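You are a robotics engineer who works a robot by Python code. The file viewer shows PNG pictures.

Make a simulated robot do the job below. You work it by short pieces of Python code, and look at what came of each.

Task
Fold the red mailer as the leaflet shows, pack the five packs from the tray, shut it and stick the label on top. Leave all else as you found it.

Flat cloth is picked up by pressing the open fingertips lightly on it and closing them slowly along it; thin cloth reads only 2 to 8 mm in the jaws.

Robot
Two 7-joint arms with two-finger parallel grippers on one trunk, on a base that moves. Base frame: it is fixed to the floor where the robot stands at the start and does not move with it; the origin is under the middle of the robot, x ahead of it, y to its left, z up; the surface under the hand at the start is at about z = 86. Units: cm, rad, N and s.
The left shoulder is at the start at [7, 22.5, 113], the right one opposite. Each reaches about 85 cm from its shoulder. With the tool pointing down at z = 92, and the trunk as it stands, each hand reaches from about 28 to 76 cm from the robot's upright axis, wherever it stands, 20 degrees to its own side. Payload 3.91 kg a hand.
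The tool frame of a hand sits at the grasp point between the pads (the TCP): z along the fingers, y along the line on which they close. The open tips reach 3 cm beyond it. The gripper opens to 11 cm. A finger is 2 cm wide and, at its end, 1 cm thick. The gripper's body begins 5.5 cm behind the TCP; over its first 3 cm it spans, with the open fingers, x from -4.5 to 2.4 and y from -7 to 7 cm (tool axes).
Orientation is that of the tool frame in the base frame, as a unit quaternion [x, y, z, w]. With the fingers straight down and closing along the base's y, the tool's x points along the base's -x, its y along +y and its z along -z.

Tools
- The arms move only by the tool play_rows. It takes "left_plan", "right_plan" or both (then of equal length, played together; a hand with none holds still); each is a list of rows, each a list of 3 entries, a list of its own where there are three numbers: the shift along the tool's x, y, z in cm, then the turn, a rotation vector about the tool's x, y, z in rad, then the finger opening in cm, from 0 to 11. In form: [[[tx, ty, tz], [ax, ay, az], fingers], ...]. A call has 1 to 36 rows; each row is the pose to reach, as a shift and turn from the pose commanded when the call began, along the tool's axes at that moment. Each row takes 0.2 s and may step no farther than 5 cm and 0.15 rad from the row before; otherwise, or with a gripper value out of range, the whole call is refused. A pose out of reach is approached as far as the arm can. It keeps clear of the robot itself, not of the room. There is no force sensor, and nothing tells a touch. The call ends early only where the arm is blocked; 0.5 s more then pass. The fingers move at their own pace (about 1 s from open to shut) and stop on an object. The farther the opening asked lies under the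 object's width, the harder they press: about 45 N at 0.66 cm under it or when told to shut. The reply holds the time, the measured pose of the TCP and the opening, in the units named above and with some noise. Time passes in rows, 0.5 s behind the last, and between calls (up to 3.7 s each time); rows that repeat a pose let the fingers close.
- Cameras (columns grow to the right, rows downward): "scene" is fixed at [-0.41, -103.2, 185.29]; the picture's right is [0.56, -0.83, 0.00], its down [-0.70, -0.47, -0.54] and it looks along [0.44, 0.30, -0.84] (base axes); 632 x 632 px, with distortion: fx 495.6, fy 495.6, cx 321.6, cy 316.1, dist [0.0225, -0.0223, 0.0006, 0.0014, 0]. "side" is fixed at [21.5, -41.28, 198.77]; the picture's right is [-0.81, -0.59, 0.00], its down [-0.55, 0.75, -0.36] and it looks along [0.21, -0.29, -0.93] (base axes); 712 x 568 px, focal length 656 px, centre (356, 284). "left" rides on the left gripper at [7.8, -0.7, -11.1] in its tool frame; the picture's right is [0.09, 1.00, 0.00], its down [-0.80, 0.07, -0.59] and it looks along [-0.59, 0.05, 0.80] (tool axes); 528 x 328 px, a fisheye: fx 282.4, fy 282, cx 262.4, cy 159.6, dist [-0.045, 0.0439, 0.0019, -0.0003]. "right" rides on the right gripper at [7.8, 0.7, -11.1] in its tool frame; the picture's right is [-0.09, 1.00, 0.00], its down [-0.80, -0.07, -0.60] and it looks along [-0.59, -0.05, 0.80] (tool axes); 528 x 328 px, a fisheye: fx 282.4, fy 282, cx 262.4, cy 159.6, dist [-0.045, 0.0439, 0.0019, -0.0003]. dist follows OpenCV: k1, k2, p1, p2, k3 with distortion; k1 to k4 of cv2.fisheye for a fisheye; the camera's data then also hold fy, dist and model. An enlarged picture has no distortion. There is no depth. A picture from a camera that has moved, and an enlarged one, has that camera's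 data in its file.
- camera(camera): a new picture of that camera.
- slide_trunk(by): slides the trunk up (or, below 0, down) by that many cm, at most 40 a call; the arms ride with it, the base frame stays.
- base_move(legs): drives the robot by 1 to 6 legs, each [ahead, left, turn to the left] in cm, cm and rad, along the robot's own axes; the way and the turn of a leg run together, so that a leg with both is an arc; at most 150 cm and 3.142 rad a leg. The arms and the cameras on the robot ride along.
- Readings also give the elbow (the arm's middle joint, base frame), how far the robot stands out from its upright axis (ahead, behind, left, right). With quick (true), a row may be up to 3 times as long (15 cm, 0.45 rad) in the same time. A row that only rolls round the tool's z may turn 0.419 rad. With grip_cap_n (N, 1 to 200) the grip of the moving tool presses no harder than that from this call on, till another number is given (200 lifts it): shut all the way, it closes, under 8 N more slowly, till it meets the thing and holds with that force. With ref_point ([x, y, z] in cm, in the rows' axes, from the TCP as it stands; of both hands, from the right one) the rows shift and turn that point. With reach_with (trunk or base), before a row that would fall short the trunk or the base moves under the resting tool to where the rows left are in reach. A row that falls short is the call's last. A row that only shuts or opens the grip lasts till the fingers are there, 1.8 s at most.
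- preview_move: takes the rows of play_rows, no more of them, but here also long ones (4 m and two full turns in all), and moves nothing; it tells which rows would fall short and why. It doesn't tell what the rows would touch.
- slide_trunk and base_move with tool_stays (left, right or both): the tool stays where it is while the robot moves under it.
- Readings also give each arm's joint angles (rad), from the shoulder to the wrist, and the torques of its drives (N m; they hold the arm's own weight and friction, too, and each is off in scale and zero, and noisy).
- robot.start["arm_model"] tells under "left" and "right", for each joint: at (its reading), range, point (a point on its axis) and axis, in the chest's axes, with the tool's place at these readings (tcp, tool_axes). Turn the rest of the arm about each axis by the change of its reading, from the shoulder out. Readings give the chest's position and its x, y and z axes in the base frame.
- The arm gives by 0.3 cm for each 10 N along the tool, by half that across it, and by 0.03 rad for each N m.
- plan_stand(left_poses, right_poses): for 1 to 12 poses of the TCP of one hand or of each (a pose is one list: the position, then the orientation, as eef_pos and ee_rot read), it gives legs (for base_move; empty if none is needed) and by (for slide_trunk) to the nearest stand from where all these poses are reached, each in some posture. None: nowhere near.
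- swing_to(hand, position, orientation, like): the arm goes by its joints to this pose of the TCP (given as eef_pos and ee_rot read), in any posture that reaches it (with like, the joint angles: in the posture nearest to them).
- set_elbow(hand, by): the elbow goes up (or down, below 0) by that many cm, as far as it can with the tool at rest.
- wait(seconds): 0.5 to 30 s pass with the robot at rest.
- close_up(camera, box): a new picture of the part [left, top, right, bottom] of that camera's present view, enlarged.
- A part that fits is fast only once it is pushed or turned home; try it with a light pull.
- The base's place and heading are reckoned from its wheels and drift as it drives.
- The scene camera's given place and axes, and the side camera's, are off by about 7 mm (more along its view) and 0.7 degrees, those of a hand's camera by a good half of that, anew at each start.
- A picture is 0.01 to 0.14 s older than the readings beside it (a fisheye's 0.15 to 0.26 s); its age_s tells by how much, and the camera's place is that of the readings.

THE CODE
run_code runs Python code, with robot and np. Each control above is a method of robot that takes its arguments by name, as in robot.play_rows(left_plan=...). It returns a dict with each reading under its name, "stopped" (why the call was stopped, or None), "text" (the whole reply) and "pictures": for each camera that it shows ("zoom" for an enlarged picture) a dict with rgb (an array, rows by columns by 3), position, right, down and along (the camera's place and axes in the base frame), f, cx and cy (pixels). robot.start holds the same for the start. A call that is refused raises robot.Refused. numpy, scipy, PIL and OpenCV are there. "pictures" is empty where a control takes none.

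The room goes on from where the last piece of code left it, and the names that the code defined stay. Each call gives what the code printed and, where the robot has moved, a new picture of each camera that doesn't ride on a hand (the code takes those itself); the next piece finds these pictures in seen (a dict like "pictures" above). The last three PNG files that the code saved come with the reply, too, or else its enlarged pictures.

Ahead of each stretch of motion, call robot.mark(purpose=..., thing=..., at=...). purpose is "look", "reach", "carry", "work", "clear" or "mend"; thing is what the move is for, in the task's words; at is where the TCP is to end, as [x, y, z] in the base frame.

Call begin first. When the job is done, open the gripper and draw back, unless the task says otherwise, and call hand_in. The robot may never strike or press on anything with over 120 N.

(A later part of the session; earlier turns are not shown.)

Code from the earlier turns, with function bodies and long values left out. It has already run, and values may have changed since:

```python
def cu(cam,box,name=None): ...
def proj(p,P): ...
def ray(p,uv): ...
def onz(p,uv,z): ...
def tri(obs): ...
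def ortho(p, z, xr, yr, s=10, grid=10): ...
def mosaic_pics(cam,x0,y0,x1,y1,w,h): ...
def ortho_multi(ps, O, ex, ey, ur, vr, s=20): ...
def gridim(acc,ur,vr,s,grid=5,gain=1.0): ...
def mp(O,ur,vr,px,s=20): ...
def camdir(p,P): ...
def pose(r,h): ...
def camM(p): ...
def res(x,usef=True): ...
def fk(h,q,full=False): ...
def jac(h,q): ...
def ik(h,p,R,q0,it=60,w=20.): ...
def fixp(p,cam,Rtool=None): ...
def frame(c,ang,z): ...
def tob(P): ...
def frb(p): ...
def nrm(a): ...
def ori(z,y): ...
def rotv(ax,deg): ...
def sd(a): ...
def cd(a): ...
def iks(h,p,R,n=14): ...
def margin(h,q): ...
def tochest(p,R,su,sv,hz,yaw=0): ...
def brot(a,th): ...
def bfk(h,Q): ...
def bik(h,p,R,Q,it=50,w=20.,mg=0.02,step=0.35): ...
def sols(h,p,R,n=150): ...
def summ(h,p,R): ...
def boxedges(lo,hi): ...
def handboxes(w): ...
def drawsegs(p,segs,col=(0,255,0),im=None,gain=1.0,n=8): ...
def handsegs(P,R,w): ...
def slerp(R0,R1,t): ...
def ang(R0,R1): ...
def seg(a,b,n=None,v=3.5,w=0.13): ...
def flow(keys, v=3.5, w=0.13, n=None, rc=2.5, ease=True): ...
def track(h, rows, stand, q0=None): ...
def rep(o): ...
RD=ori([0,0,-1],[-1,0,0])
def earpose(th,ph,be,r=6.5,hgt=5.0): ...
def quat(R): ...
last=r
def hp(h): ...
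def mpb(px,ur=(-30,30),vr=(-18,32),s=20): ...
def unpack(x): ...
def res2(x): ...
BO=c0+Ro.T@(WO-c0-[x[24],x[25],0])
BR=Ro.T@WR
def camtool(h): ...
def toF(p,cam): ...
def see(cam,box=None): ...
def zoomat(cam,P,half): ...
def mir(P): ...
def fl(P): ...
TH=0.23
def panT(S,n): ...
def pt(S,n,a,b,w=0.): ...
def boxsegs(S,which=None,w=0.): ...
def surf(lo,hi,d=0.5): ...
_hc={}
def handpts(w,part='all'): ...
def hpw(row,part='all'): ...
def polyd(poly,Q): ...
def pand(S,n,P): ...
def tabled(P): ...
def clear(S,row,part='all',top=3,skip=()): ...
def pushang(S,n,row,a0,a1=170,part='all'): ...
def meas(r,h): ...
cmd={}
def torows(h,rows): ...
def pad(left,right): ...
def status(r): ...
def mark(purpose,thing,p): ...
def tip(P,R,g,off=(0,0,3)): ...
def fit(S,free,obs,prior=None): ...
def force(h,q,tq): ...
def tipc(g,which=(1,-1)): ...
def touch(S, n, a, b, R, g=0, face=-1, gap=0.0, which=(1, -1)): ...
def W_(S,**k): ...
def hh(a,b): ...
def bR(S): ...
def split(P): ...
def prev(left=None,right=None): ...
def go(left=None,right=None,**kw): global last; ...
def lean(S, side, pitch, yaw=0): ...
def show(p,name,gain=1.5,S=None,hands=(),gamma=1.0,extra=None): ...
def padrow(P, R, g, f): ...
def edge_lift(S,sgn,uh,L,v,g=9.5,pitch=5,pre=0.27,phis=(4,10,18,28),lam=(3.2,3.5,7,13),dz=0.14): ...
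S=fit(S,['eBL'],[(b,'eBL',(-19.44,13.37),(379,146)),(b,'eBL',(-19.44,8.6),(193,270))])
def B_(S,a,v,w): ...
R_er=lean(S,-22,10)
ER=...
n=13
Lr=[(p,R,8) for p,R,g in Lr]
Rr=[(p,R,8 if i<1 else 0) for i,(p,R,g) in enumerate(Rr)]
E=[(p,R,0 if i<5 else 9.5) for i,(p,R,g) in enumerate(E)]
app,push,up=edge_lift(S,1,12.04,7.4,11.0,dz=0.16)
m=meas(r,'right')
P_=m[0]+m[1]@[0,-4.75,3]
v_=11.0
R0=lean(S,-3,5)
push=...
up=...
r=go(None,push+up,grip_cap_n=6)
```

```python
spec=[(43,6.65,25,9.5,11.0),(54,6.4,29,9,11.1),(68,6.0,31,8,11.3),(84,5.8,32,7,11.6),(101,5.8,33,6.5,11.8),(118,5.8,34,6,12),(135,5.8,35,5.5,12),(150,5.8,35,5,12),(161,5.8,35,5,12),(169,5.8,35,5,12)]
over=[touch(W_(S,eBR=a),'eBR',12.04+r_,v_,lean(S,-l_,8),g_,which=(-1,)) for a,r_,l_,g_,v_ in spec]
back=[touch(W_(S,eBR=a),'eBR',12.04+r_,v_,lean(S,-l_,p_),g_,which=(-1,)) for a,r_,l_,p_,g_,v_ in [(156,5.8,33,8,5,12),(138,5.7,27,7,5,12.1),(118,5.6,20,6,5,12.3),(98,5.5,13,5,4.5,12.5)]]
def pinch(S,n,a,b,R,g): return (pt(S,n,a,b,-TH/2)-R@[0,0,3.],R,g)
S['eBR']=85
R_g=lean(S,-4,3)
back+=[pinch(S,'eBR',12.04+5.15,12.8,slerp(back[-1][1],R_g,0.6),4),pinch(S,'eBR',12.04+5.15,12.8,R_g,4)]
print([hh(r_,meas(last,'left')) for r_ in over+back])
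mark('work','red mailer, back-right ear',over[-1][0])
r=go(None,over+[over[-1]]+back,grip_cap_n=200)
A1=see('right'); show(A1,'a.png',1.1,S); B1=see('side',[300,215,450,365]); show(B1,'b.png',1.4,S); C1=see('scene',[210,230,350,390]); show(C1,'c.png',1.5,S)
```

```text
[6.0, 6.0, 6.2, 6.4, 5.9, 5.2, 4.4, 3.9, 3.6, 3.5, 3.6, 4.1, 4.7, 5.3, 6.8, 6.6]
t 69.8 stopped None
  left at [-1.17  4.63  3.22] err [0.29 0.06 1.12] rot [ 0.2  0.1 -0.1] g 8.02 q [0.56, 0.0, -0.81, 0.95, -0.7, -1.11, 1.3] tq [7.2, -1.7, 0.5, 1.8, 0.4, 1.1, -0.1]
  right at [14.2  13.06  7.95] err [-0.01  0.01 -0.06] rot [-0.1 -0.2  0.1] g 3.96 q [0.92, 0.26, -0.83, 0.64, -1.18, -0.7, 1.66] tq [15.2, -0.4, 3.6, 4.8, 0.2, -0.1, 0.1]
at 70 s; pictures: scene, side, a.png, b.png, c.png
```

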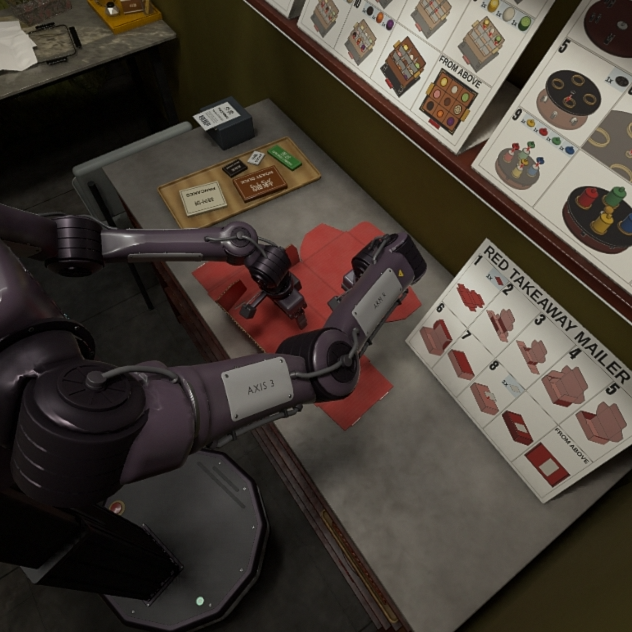

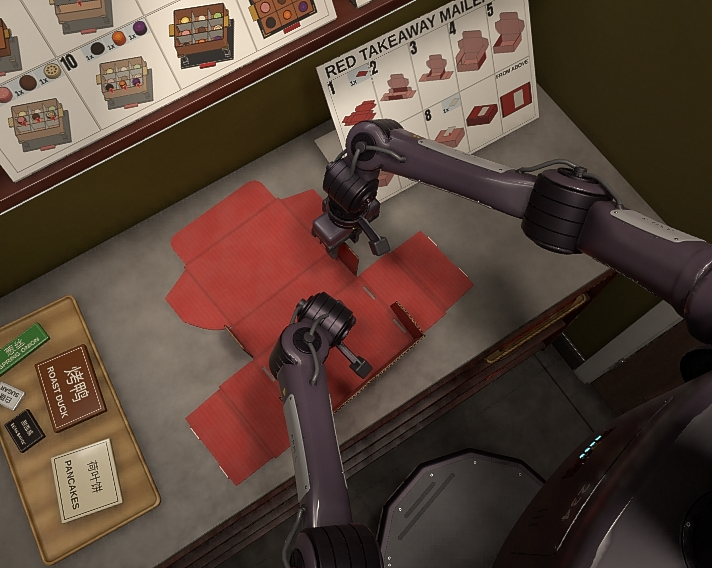

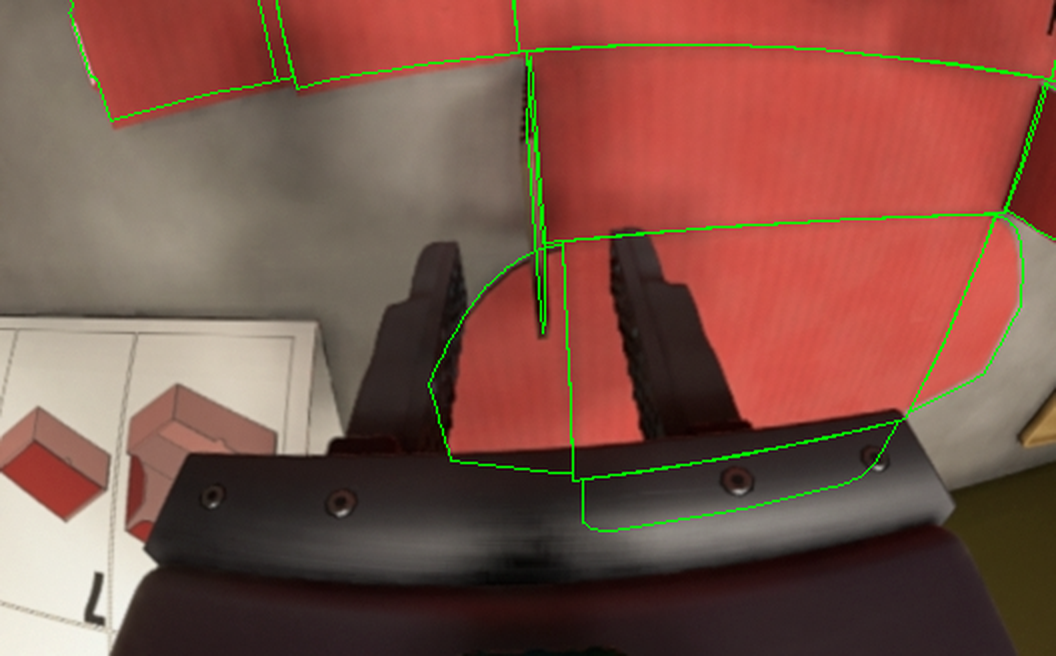

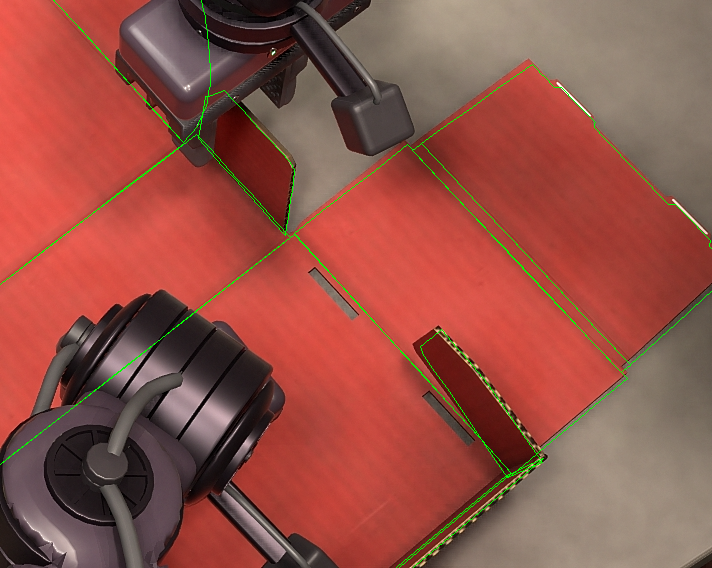

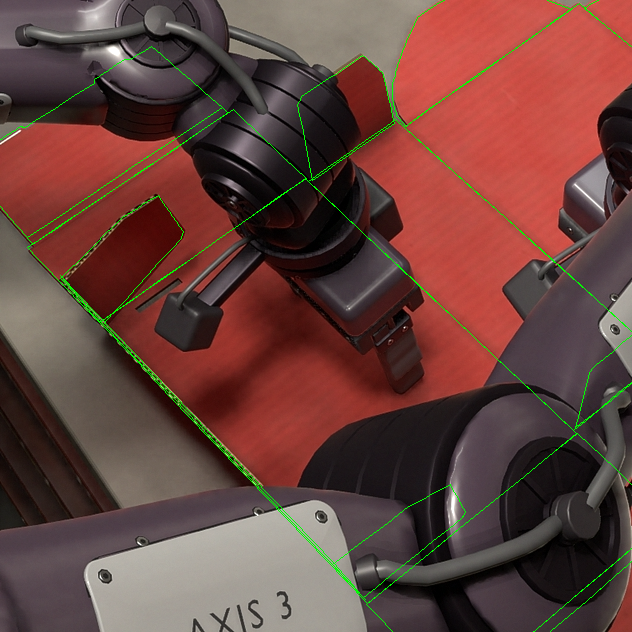

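```python
D1=see('side',[180,385,300,490])
obs=[(B1,'base',(11.65,4.17),(333,293)),(B1,'iR',(27.35,7.3),(529,59)),(B1,'wR',(19.64,-8),(625,376)),(B1,'eFR',(19.44,-13.37,-0.1),(439,328)),(B1,'front',(12.03,-15.15,-0.1),(545,456)),(B1,'eBR',(19.44,8.6,-0.1),(293,160)),
(C1,'wL',(-19.64,-8),(29,246)),(C1,'eBL',(-19.44,13.37,-0.1),(363,55)),(C1,'eFL',(-19.44,-13.37,-0.1),(158,196)),(C1,'front',(-12.03,-15.15,-0.1),(62,278)),(C1,'lid',(-11.23,30.62),(578,4))]
S=fit(S,['u','v','yaw','front','eFL','eFR','eBL','eBR'],obs); print(S)
def carry(S0,S1,n,row):
    R0,t0=panT(S0,n); R1,t1=panT(S1,n); M=R1@R0.T; return (t1+M@(np.asarray(row[0],float)-t0),M@row[1],row[2])
S['back']=0
g0=pinch(S,'eBR',12.04+5.15,12.8,lean(S,-(90-S['eBR']),3),0)
def backrow(th,pitch,ear=88):
    S_=W_(S,back=th,eBR=ear); Rw=bR(S)@rotv([1,0,0],th)@bR(S).T
    R=Rw@bR(S)@rotv([0,1,0],90-ear)@rotv([1,0,0],pitch-th)@RD
    return (pt(S_,'eBR',12.04+6.25,12.75,-TH/2)-R@[0,0,1.9],R,0)
print(np.round(g0[0],2),np.round(backrow(0,3,S['eBR'])[0],2),ang(g0[1],backrow(0,3,S['eBR'])[1]))
for th,pi_ in [(0,3),(15,5),(30,9),(45,15),(62,25),(75,38),(88,51),(88,54)]:
    row=backrow(th,pi_); S_=W_(S,back=th,eBR=88,front=(75 if th<70 else 91))
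    print(th,np.round(row[0],1),clear(S_,row,'fing',2,skip=('eBR',)),clear(S_,row,'body',3),hh(row,meas(last,'left')))
RA=[backrow(th,pi_,e_) for th,pi_,e_ in [(4,3,86),(10,4,87),(17,5,88),(25,7,88),(33,10,88),(41,13,88),(49,17,88),(56,21,88),(62,25,88)]]
RB=[backrow(th,th-37,88) for th in (68,75,82,88)]
prev(None,[g0]+RA+RB)
```

```text
res [0.09 0.1  0.07 0.02 0.04 0.15 0.15 0.02 0.04 0.08 0.09]
{'front': 76.61, 'u': 0.12, 'v': 2.16, 'yaw': -6.84, 'eFL': 83.52, 'eFR': 86.42, 'eBL': 85.46, 'eBR': 84.53}
[14.37 13.19  8.01] [14.37 13.19  8.01] 0.004996304220564908
0 [13.9 13.3  8. ] [('back', 5.0), ('table', 5.19)] [('eBR', 6.11), ('eFR', 11.12), ('wR', 13.31)] 6.3
15 [13.7 11.4  9.1] [('back', 4.89), ('lid', 5.19)] [('eBR', 6.16), ('eFR', 11.17), ('fR', 12.56)] 4.7
30 [13.4  9.3  9.6] [('back', 4.77), ('lid', 5.16)] [('eBR', 6.11), ('eFR', 10.33), ('fR', 11.35)] 2.8
45 [13.1  7.1  9.5] [('back', 4.7), ('lid', 5.19)] [('eBR', 6.1), ('eFR', 8.7), ('front', 10.21)] 1.0
62 [12.8  4.6  8.8] [('back', 4.67), ('eFR', 5.07)] [('eFR', 5.93), ('eBR', 6.11), ('front', 6.55)] 0.3
75 [12.6  2.7  7.6] [('eFR', 2.25), ('wR', 4.66)] [('eFR', 3.96), ('front', 4.34), ('eBR', 6.11)] 0.2
88 [12.4  1.1  6.1] [('eFR', 0.1), ('front', 3.41)] [('eFR', 1.0), ('front', 1.8), ('table', 4.47)] 1.0
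88 [12.4  1.   6. ] [('eFR', 0.0), ('front', 3.1)] [('eFR', 0.63), ('front', 1.35), ('table', 3.64)] 1.3
14 rows: every row is in reach
at 70 s; pictures: scene, side, 269_zoom.png
```

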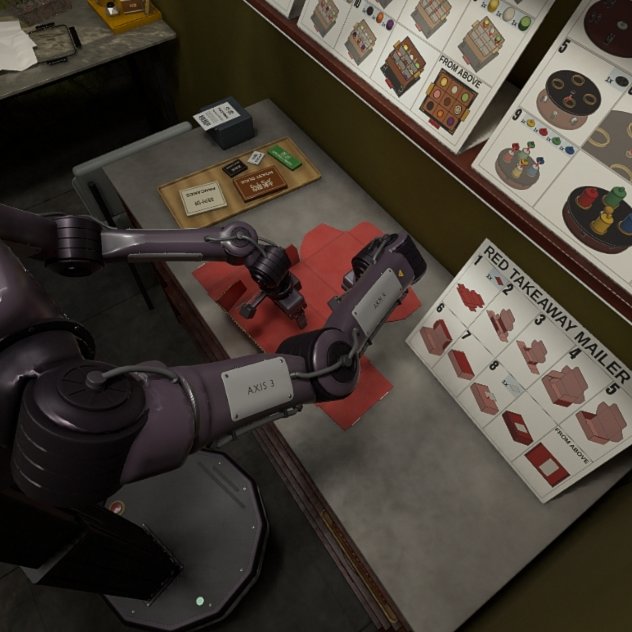

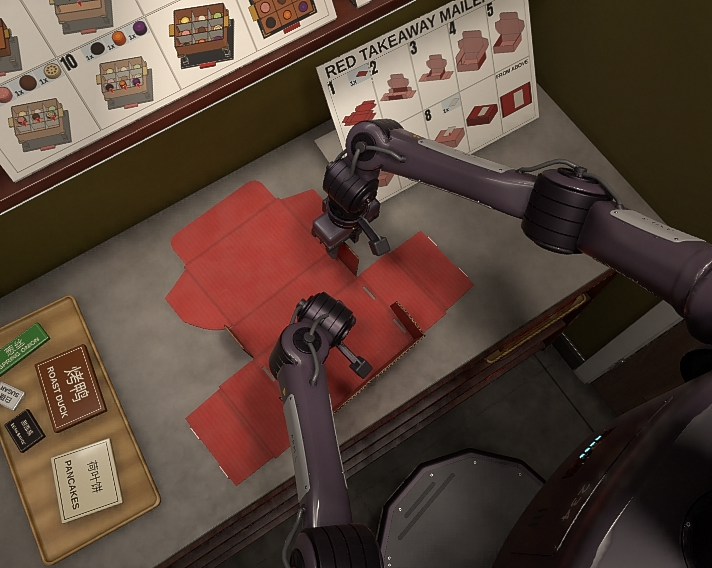

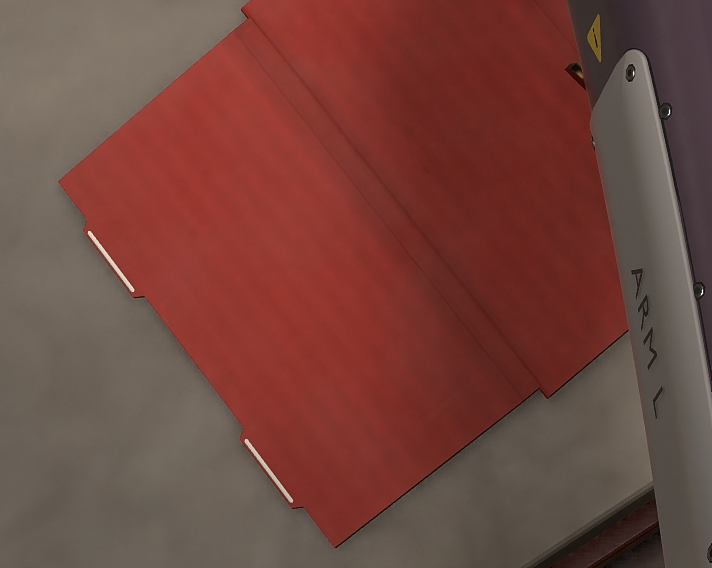

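```python
def handboxes(w):
    return [((-1,w/2,0.5),(1,w/2+1,3)),((-1,-w/2-1,0.5),(1,-w/2,3)),((-1.1,w/2,-5.5),(1.1,w/2+1.5,0.5)),((-1.1,-w/2-1.5,-5.5),(1.1,-w/2,0.5)),
       ((-2.4,-max(5.8,w/2+1.6),-10),(2.4,max(5.8,w/2+1.6),-5.5)),((-4.5,-1.8,-10),(-2.4,1.8,-5.5)),((-4,-4,-14),(4,4,-10)),((7,-1.9,-14),(10.3,1.9,-10))]
_hc.clear()
RA=[backrow(th,pi_,e_) for th,pi_,e_ in [(3,3,85),(9,4,87),(16,5,89),(24,7,90),(32,10,90),(40,13,90),(48,17,90),(55,21,90),(61,24,90)]]
print([hh(r_,meas(last,'left')) for r_ in RA])
g1=(g0[0],g0[1],0)
mark('work','red mailer, back wall',RA[-1][0])
r=go(None,[(g0[0],g0[1],2),g1,g1,g1,g1]+RA,grip_cap_n=14)
S_=W_(S,back=61,eBR=90)
A1=see('right'); show(A1,'a.png',1.1,S_); B1=see('side',[200,230,470,450]); show(B1,'b.png',1.4,S_); C1=see('scene',[220,190,430,430]); show(C1,'c.png',1.5,S_)
```

```text
[7.2, 6.3, 5.3, 4.3, 3.2, 2.3, 2.1, 2.1, 2.0]
t 75.1 stopped None
  left at [-1.04  4.69  3.03] err [0.43 0.11 0.93] rot [ 0.1 -0.1 -0.5] g 8.02 q [0.56, 0.0, -0.81, 0.95, -0.7, -1.11, 1.29] tq [7.9, -1.4, 1.2, 0.6, 0.9, 0.7, 0.1]
  right at [12.74  5.14  9.1 ] err [0.17 0.41 0.24] rot [ 1.  -0.3 -0.2] g 0.22 q [0.57, 0.62, -1.0, 1.56, -0.81, -0.98, 1.87] tq [7.3, 0.6, 3.2, 4.7, -0.6, 0.4, -0.0]
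at 75 s; pictures: scene, side, a.png, b.png, c.png
```

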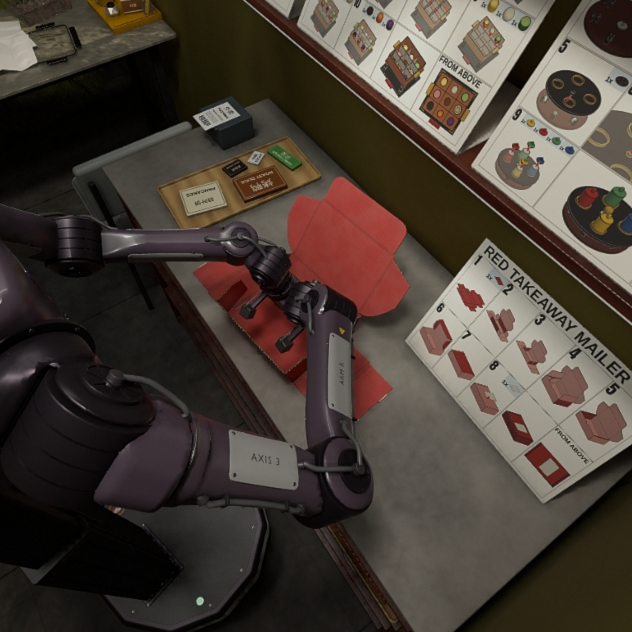

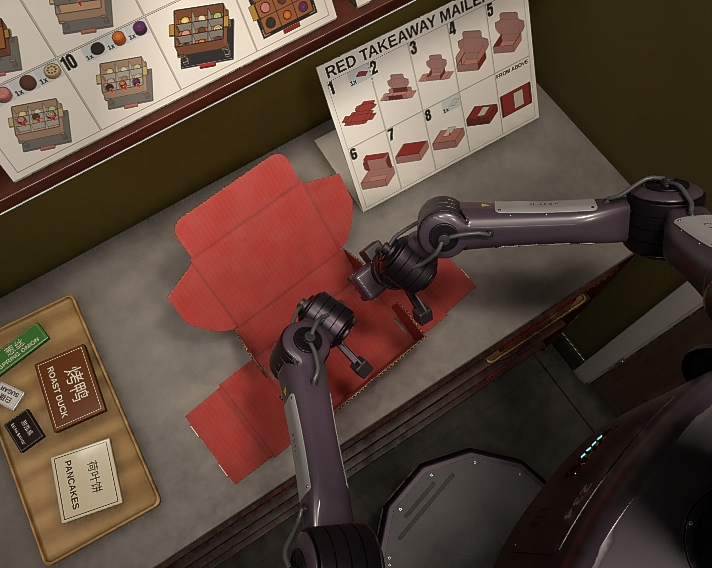

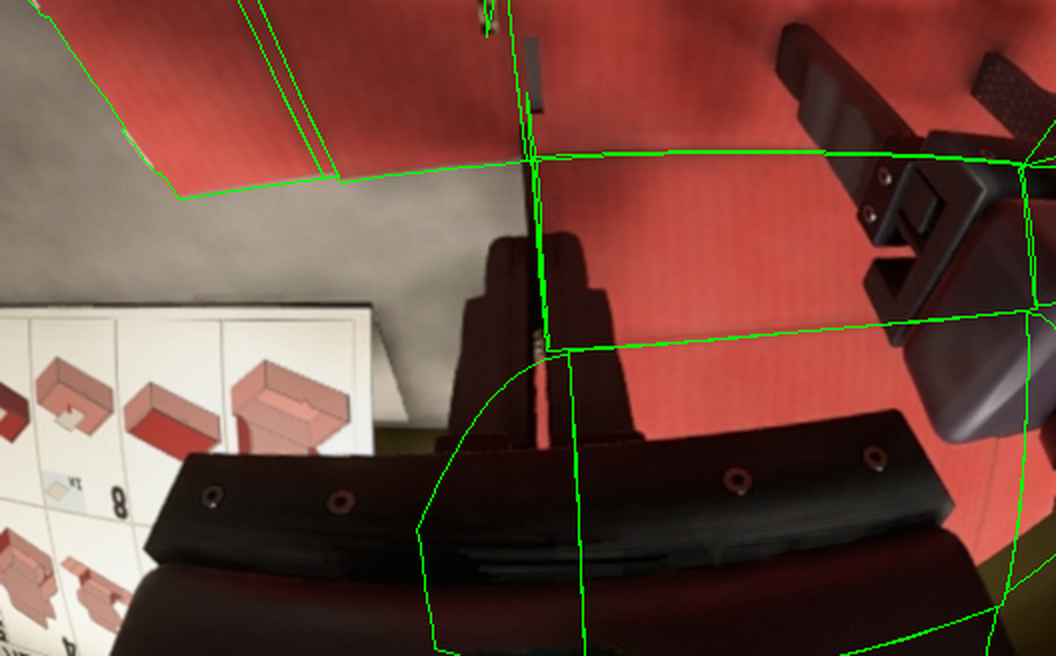

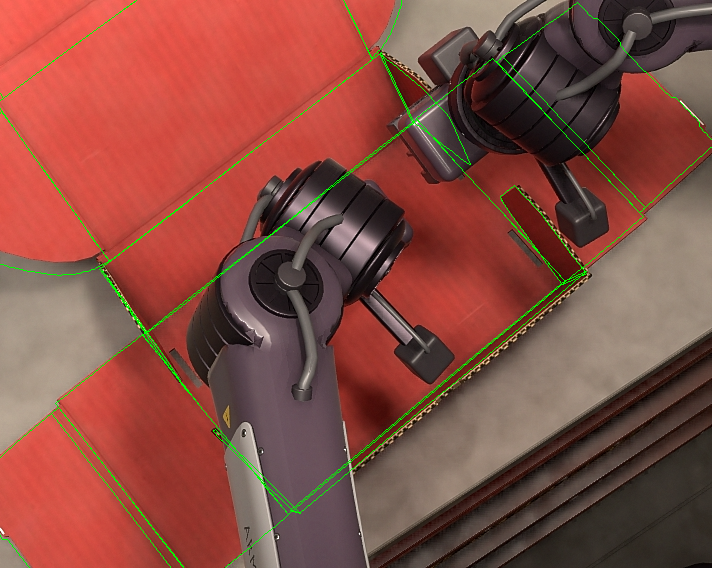

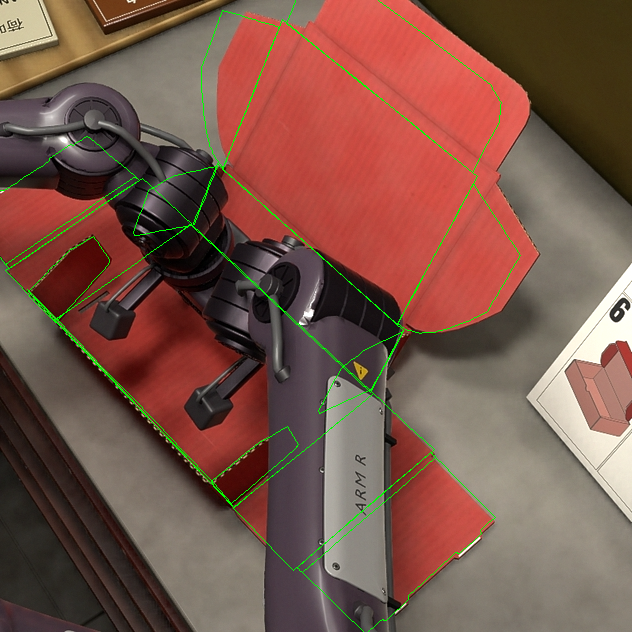

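```python
obs=[(B1,'back',(-12.03,15.2),(96,259)),(B1,'back',(12.03,15.2),(379,47)),(B1,'front',(12.03,-15.15,-0.1),(588,275)),(B1,'wL',(-19.64,8),(57,402)),(B1,'wR',(19.64,-8),(645,217)),
(C1,'lid',(11.23,30.62),(499,175)),(C1,'lid',(-11.23,30.62),(310,22)),(C1,'fR',(17.54,27.7),(539,254)),(C1,'iR',(27.35,7.3),(494,520)),(C1,'back',(12.03,15.2),(407,335)),(C1,'eFL',(-19.44,-13.37,-0.1),(93,237))]
S=fit(S_,['u','v','yaw','front','back','lid'],obs); print(S)
def earR(S,n,pitch):
    # fingers along the ear's plane, closing across it, tilted toward the robot by pitch
    Rp,t=panT(S,n); y=Rp[:,2]*(1 if (Rp[:,2]@bR(S)[:,0])<0 else -1); return ori(np.cross(np.cross(y,bR(S)@[0,sd(pitch),-cd(pitch)]),y),y)
Sx=W_(S,v=S['v']-0.3)
gL=pinch(Sx,'eFL',-(12.04+5.0),-(7.95+4.0),earR(Sx,'eFL',24),4)
Lr=[cmd['left']]*2+flow([cmd['left'],(cmd['left'][0]+[-0.5,0,5],cmd['left'][1],6),(gL[0]+[3,-0.8,5.2],slerp(cmd['left'][1],gL[1],0.8),4),(gL[0]-gL[1][:,2]*4.6,gL[1],4),gL],n=10,rc=1.5)
Lr=[(p,R,8 if i<3 else 4) for i,(p,R,g) in enumerate(Lr)]
print([clear(S,r_,top=1)[0] for r_ in Lr],[hh(r_,meas(last,'right')) for r_ in Lr])
mark('reach','red mailer, front-left ear',gL[0])
r=go(Lr,[cmd['right']],grip_cap_n=200)
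A1=see('left'); show(A1,'a.png',1.1,S); B1=see('side',[180,230,480,490]); show(B1,'b.png',1.4,S); C1=see('scene',[190,190,430,430]); show(C1,'c.png',1.5,S)
```

```text
res [0.21 0.09 0.12 0.11 0.16 0.09 0.1  0.04 0.08 0.34 0.11]
{'front': 76.72, 'u': 0.21, 'v': 2.06, 'yaw': -7.34, 'eFL': 83.52, 'eFR': 86.42, 'eBL': 85.46, 'eBR': 90, 'back': 55.07, 'lid': -3.55}
[('table', -0.8), ('table', -0.8), ('base', 1.03), ('base', 3.31), ('base', 4.9), ('eFL', 4.37), ('eFL', 2.89), ('eFL', 1.73), ('eFL', 2.06), ('eFL', 1.99), ('eFL', 1.88), ('eFL', 1.88)] [2.7, 2.7, 2.6, 2.9, 4.0, 5.7, 7.4, 9.3, 11.7, 13.6, 13.8, 13.8]
t 77.9 stopped None
  left at [-12.56  -1.92   8.  ] err [ 0.36 -0.08  0.33] rot [-0.1  0.  -0. ] g 4.03 q [0.29, 0.55, -0.88, 1.73, -0.6, -1.11, 1.53] tq [10.4, 0.4, 4.6, 6.7, 0.8, 0.1, -0.0]
  right at [12.71  5.09  9.12] err [0.14 0.35 0.26] rot [ 0.5 -0.1  0.1] g 0.18 q [0.57, 0.63, -1.0, 1.57, -0.83, -0.98, 1.88] tq [8.3, 1.0, 3.4, 3.6, -0.3, 0.3, -0.1]
at 78 s; pictures: scene, side, a.png, b.png, c.png
```

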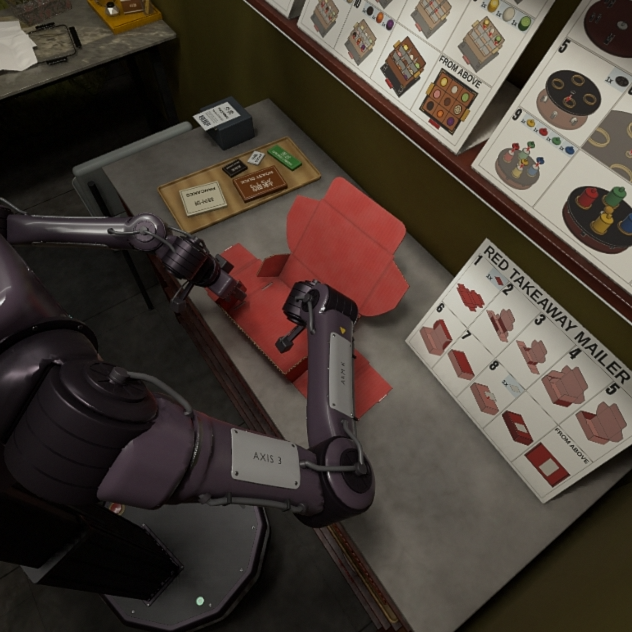

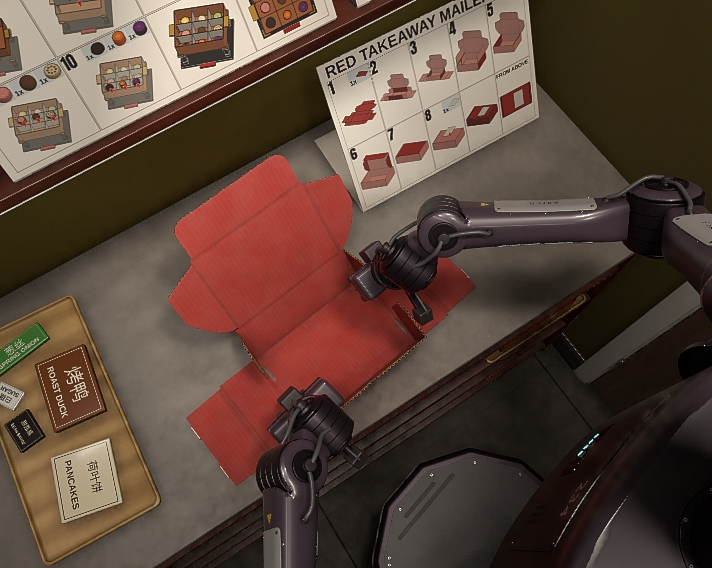

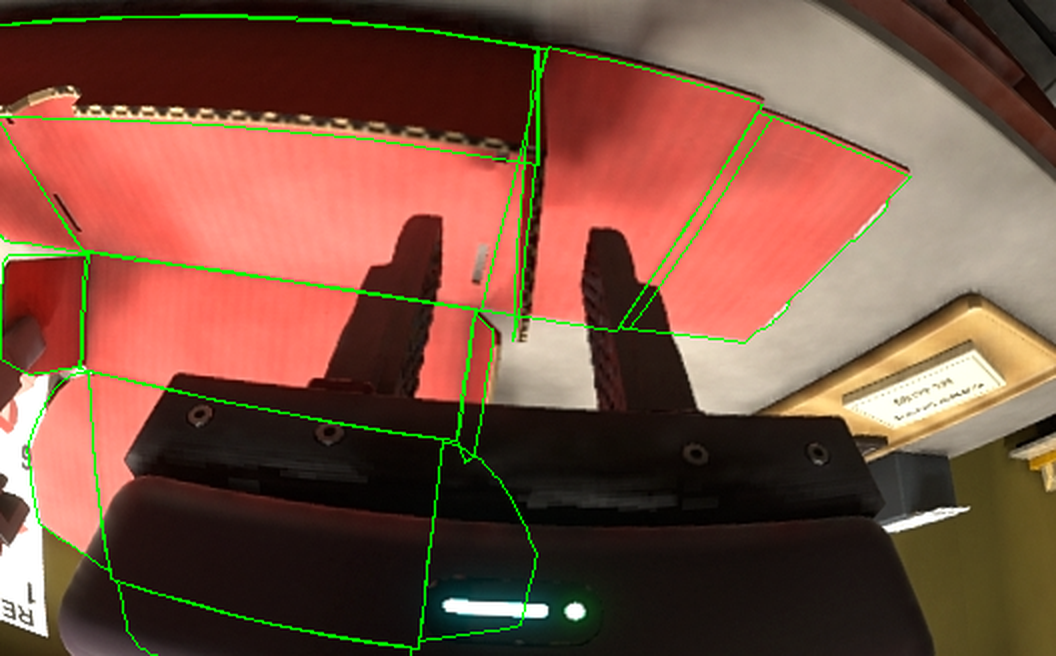

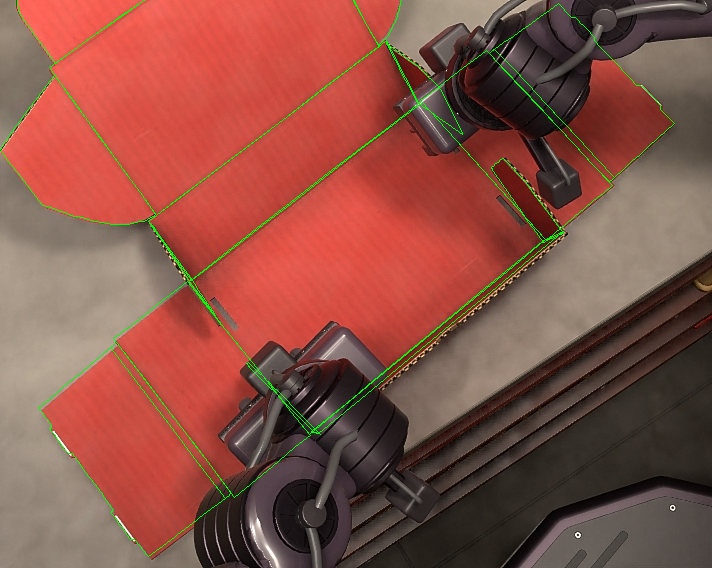

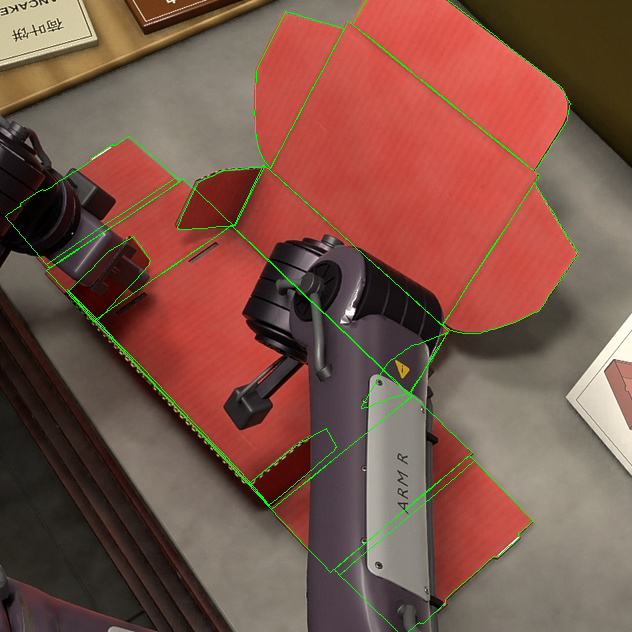

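```python
def sync(h,k=0.7):
    m=meas(last,h); cmd[h]=(cmd[h][0]+k*(m[0]-cmd[h][0]),slerp(cmd[h][1],m[1],0.3*k),cmd[h][2])
sync('left')
Z1=zoomat('side',pt(S,'back',12,12),40); Z2=zoomat('scene',pt(S,'back',-12,12),30); Z3=zoomat('scene',pt(S,'front',8,-12),35)
show(Z1,'a.png',1.5,S,hands=['right']); show(Z2,'b.png',1.5,S); show(Z3,'c.png',1.5,S)
mR=meas(last,'right')
Rp,t=panT(S,'eBR'); print('tip in ear',np.round((mR[0]+3*mR[1][:,2]-t)@Rp,2),np.round(Rp.T@mR[1],2))
for th in (75,80,84,86,88,90):
    S1=W_(S,back=th,front=91); row=carry(S,S1,'back',mR)
    print(th,np.round(row[0],2),round(np.degrees(np.arccos(-row[1][2,2]))),clear(S1,row,'fing',2,skip=('eBR',)),clear(S1,row,'body',3))
```

```text
tip in ear [17.48 12.07 -0.06] [[ 0.51  0.01 -0.86]
 [-0.86 -0.01 -0.51]
 [-0.01  1.    0.  ]]
75 [12.33  2.17  7.43] 44 [('eFR', 1.99), ('base', 4.58)] [('eFR', 3.08), ('front', 3.5), ('eBR', 6.16)]
80 [12.25  1.54  6.85] 49 [('eFR', 1.14), ('base', 4.14)] [('eFR', 1.94), ('front', 3.04), ('table', 5.74)]
84 [12.19  1.08  6.35] 53 [('eFR', 0.46), ('front', 3.59)] [('eFR', 0.98), ('front', 1.9), ('table', 4.25)]
86 [12.17  0.86  6.09] 55 [('eFR', 0.11), ('front', 3.13)] [('eFR', 0.5), ('front', 1.3), ('table', 3.49)]
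88 [12.14  0.65  5.82] 57 [('eFR', 0.0), ('front', 2.71)] [('eFR', 0.1), ('front', 0.7), ('table', 2.73)]
90 [12.11  0.45  5.54] 59 [('eFR', 0.0), ('front', 2.35)] [('eFR', 0.11), ('front', 0.11), ('table', 1.97)]
at 78 s; pictures: a.png, b.png, c.png
```

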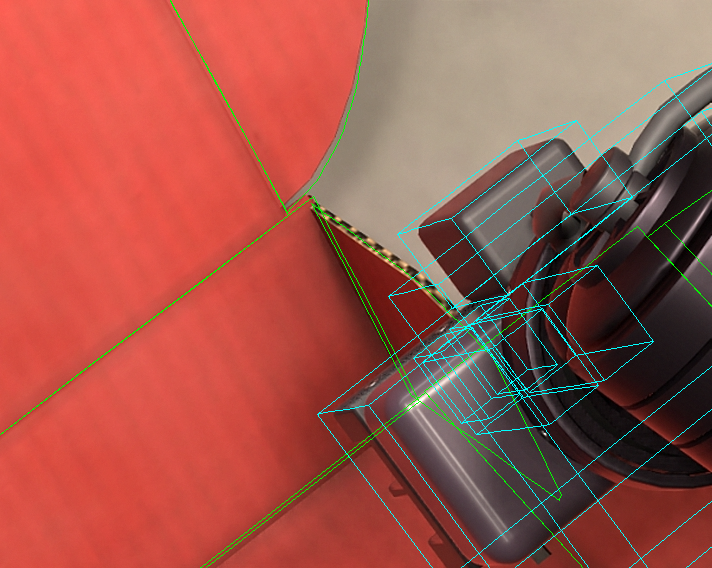

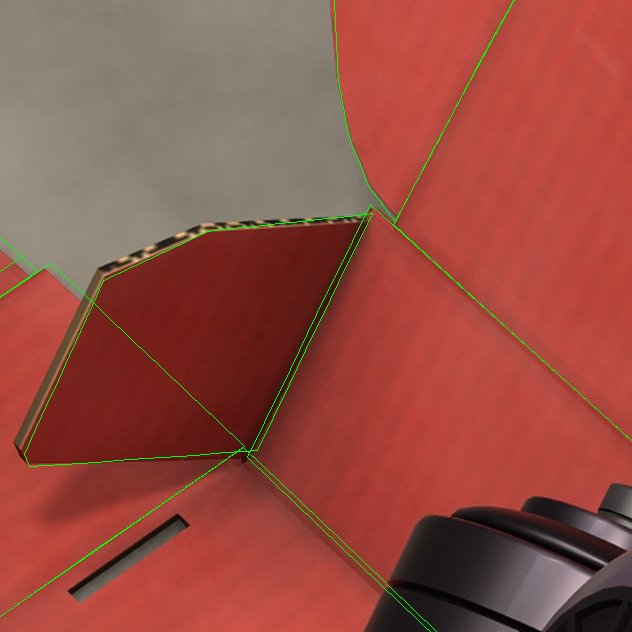

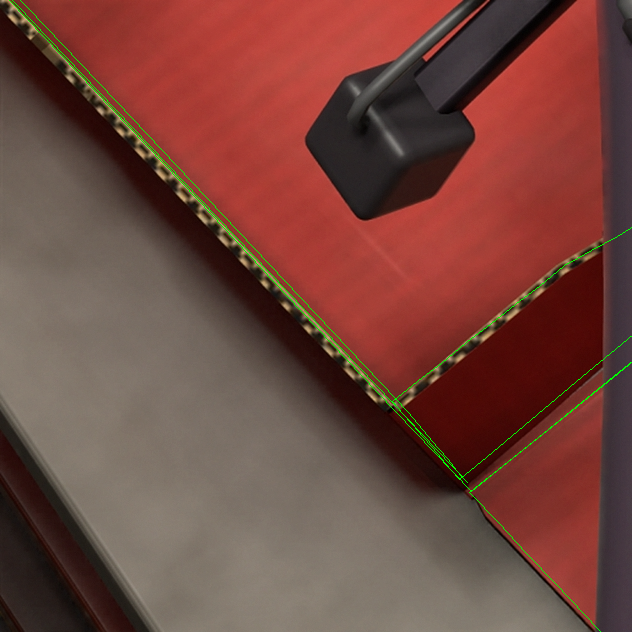

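```python
S['front']=75.8
gL=pinch(S,'eFL',-(12.04+5.0),-(7.95+4.1),earR(S,'eFL',24),0)
Lr=[(gL[0],gL[1],1.5)]+[gL]*4+[carry(S,W_(S,front=a,eFL=e_),'eFL',gL) for a,e_ in ((80,85),(85,87),(89,88),(91.3,88))]
Rr=[cmd['right']]*6
for th in (60,66,72,78,82.5,85.5,87):
    row=carry(S,W_(S,back=th),'back',mR); Rr.append((row[0]+[-0.05,-0.1,-0.22],row[1],0))
print([clear(W_(S,back=th,front=91),r_,'body',1)[0] for th,r_ in zip((60,66,72,78,82.5,85.5,87),Rr[6:])])
prev(Lr,Rr)
mark('work','red mailer, front and back walls',Rr[-1][0])
r=go(Lr,Rr)
S_=W_(S,front=91,back=87,eFL=88)
A1=see('left'); show(A1,'a.png',1.1,S_); B1=see('side',[180,230,480,490]); show(B1,'b.png',1.4,S_); C1=see('scene',[190,190,430,430]); show(C1,'c.png',1.5,S_)
```

```text
[('front', 5.58), ('front', 4.58), ('eFR', 3.5), ('eFR', 2.17), ('eFR', 1.11), ('eFR', 0.39), ('eFR', 0.06)]
13 rows: every row is in reach
t 81.5 stopped None
  left at [-12.2    0.55   6.66] err [ 0.12  0.21 -0.19] rot [-0.1 -0.4 -0.2] g 0.21 q [0.35, 0.23, -0.53, 1.38, -1.18, -1.23, 1.56] tq [10.9, 0.7, 2.7, 6.4, 0.1, -0.3, -0.1]
  right at [12.03  0.84  6.02] err [-0.07  0.19  0.29] rot [0.2 0.3 0.4] g 0.18 q [0.8, 0.62, -2.05, 1.57, 0.84, -1.02, 1.34] tq [5.5, 1.4, 2.0, 1.5, 0.2, -0.7, 0.1]
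at 81 s; pictures: scene, side, a.png, b.png, c.png
```

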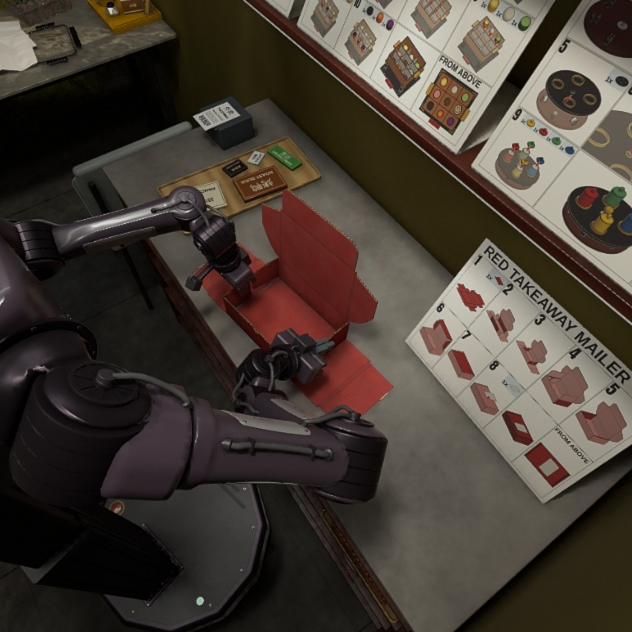

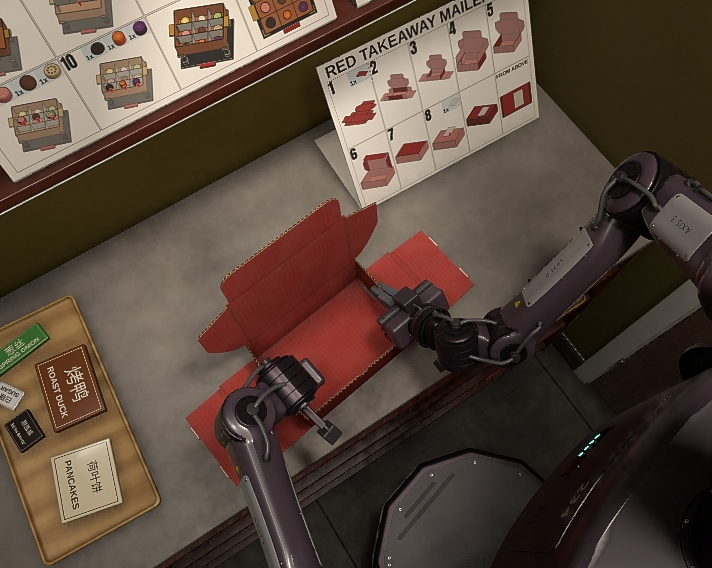

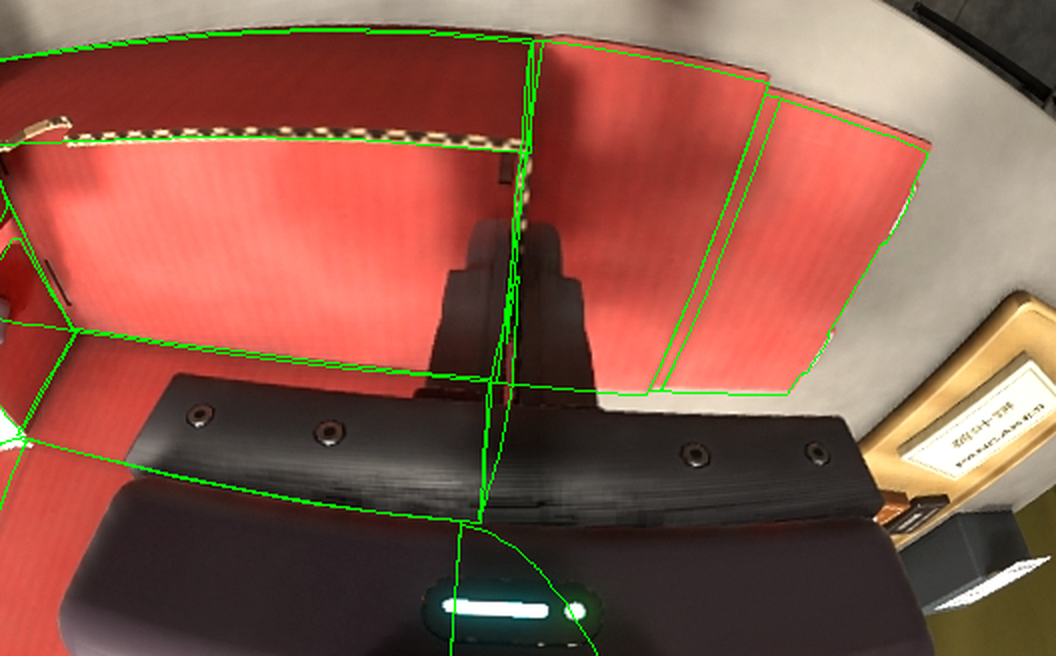

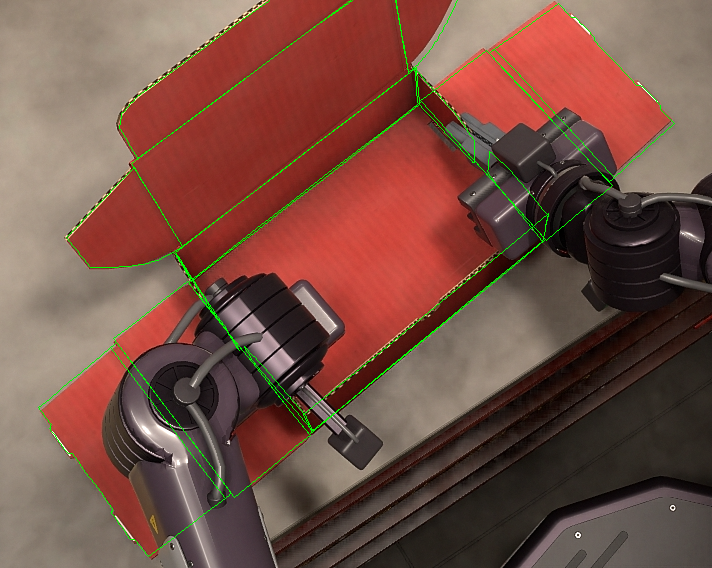

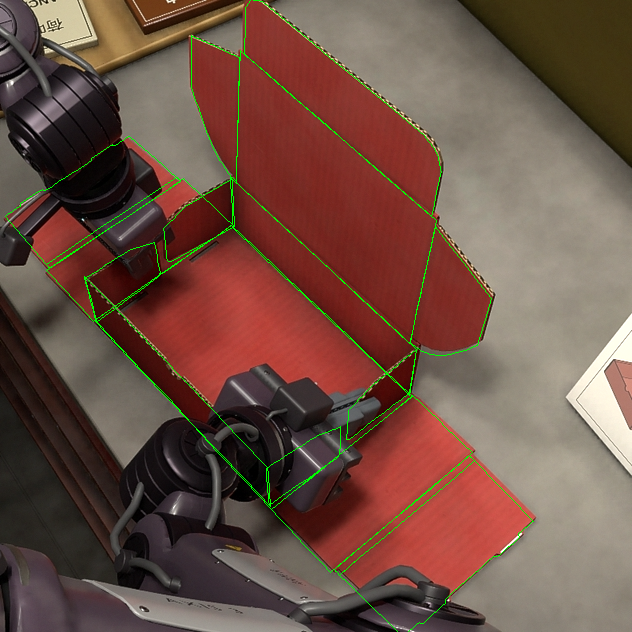

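```python
def elb(r): return {h:np.round((np.array(r[h+'_elbow'])-BO)@BR,1).tolist() for h in ('left','right')}
print(elb(last))
S=W_(S,front=90,back=87,eFL=86)
app,push,up=edge_lift(S,-1,19.64,7.71,0.0,dz=0.2)
app=[(p+[-0.15,0,0],R,g) for p,R,g in app]
c=cmd['left']; Lr=[(c[0],c[1],3)]*2
Lr+=flow([(c[0],c[1],3),(c[0]+[-0.3,-0.3,4.8],c[1],3),(c[0]+[-6,1.5,5.3],app[0][1],4),(app[0][0]+[0,0,3.5],app[0][1],9.5),app[0]],n=9,rc=1.5)
Lr=[(p,R,3 if i<6 else 9.5) for i,(p,R,g) in enumerate(Lr)]
print([clear(S,r_,top=1)[0] for r_ in Lr+app[1:]])
mark('reach','red mailer, left side wall',app[-1][0])
r=go(Lr+app[1:])
m=meas(r,'left'); print('lowest finger points',hpw(m,'f+')[:,2].min(),hpw(m,'f-')[:,2].min())
P_=m[0]+m[1]@[0,4.75,3]
show(zoomat('left',P_,30),'a.png',1.2,S,hands=['left'])
C1=see('scene',[190,250,350,410]); show(C1,'b.png',1.5,S); A1=see('left'); show(A1,'c.png',1.1,S)
```

```text
{'left': [-31.8, -28.6, 30.0], 'right': [35.6, -22.1, 38.5]}
[('eFL', 1.17), ('eFL', 1.17), ('eFL', 1.28), ('eFL', 1.63), ('eFL', 2.09), ('eFL', 3.07), ('eFL', 2.25), ('eFL', 3.03), ('eBL', 4.5), ('iL', 3.37), ('table', 1.38), ('table', 0.1), ('table', -0.25)]
t 84.9 stopped None
  left at [-23.24   4.75   3.01] err [-0.2  -0.01  0.13] rot [0.  0.7 0. ] g 9.55 q [0.31, 0.19, -0.14, 1.15, -0.91, -1.23, 0.84] tq [10.9, 0.2, 1.0, 5.2, 0.1, 1.0, -0.1]
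  right at [12.05  0.82  6.02] err [-0.05  0.17  0.29] rot [0.2 0.2 0.4] g 0.18 q [0.8, 0.62, -2.05, 1.57, 0.84, -1.02, 1.35] tq [5.4, 0.8, 2.4, 2.4, 0.0, -0.3, 0.1]
lowest finger points -0.2851719955319427 0.13021181251155856
at 85 s; pictures: scene, side, a.png, b.png, c.png
```

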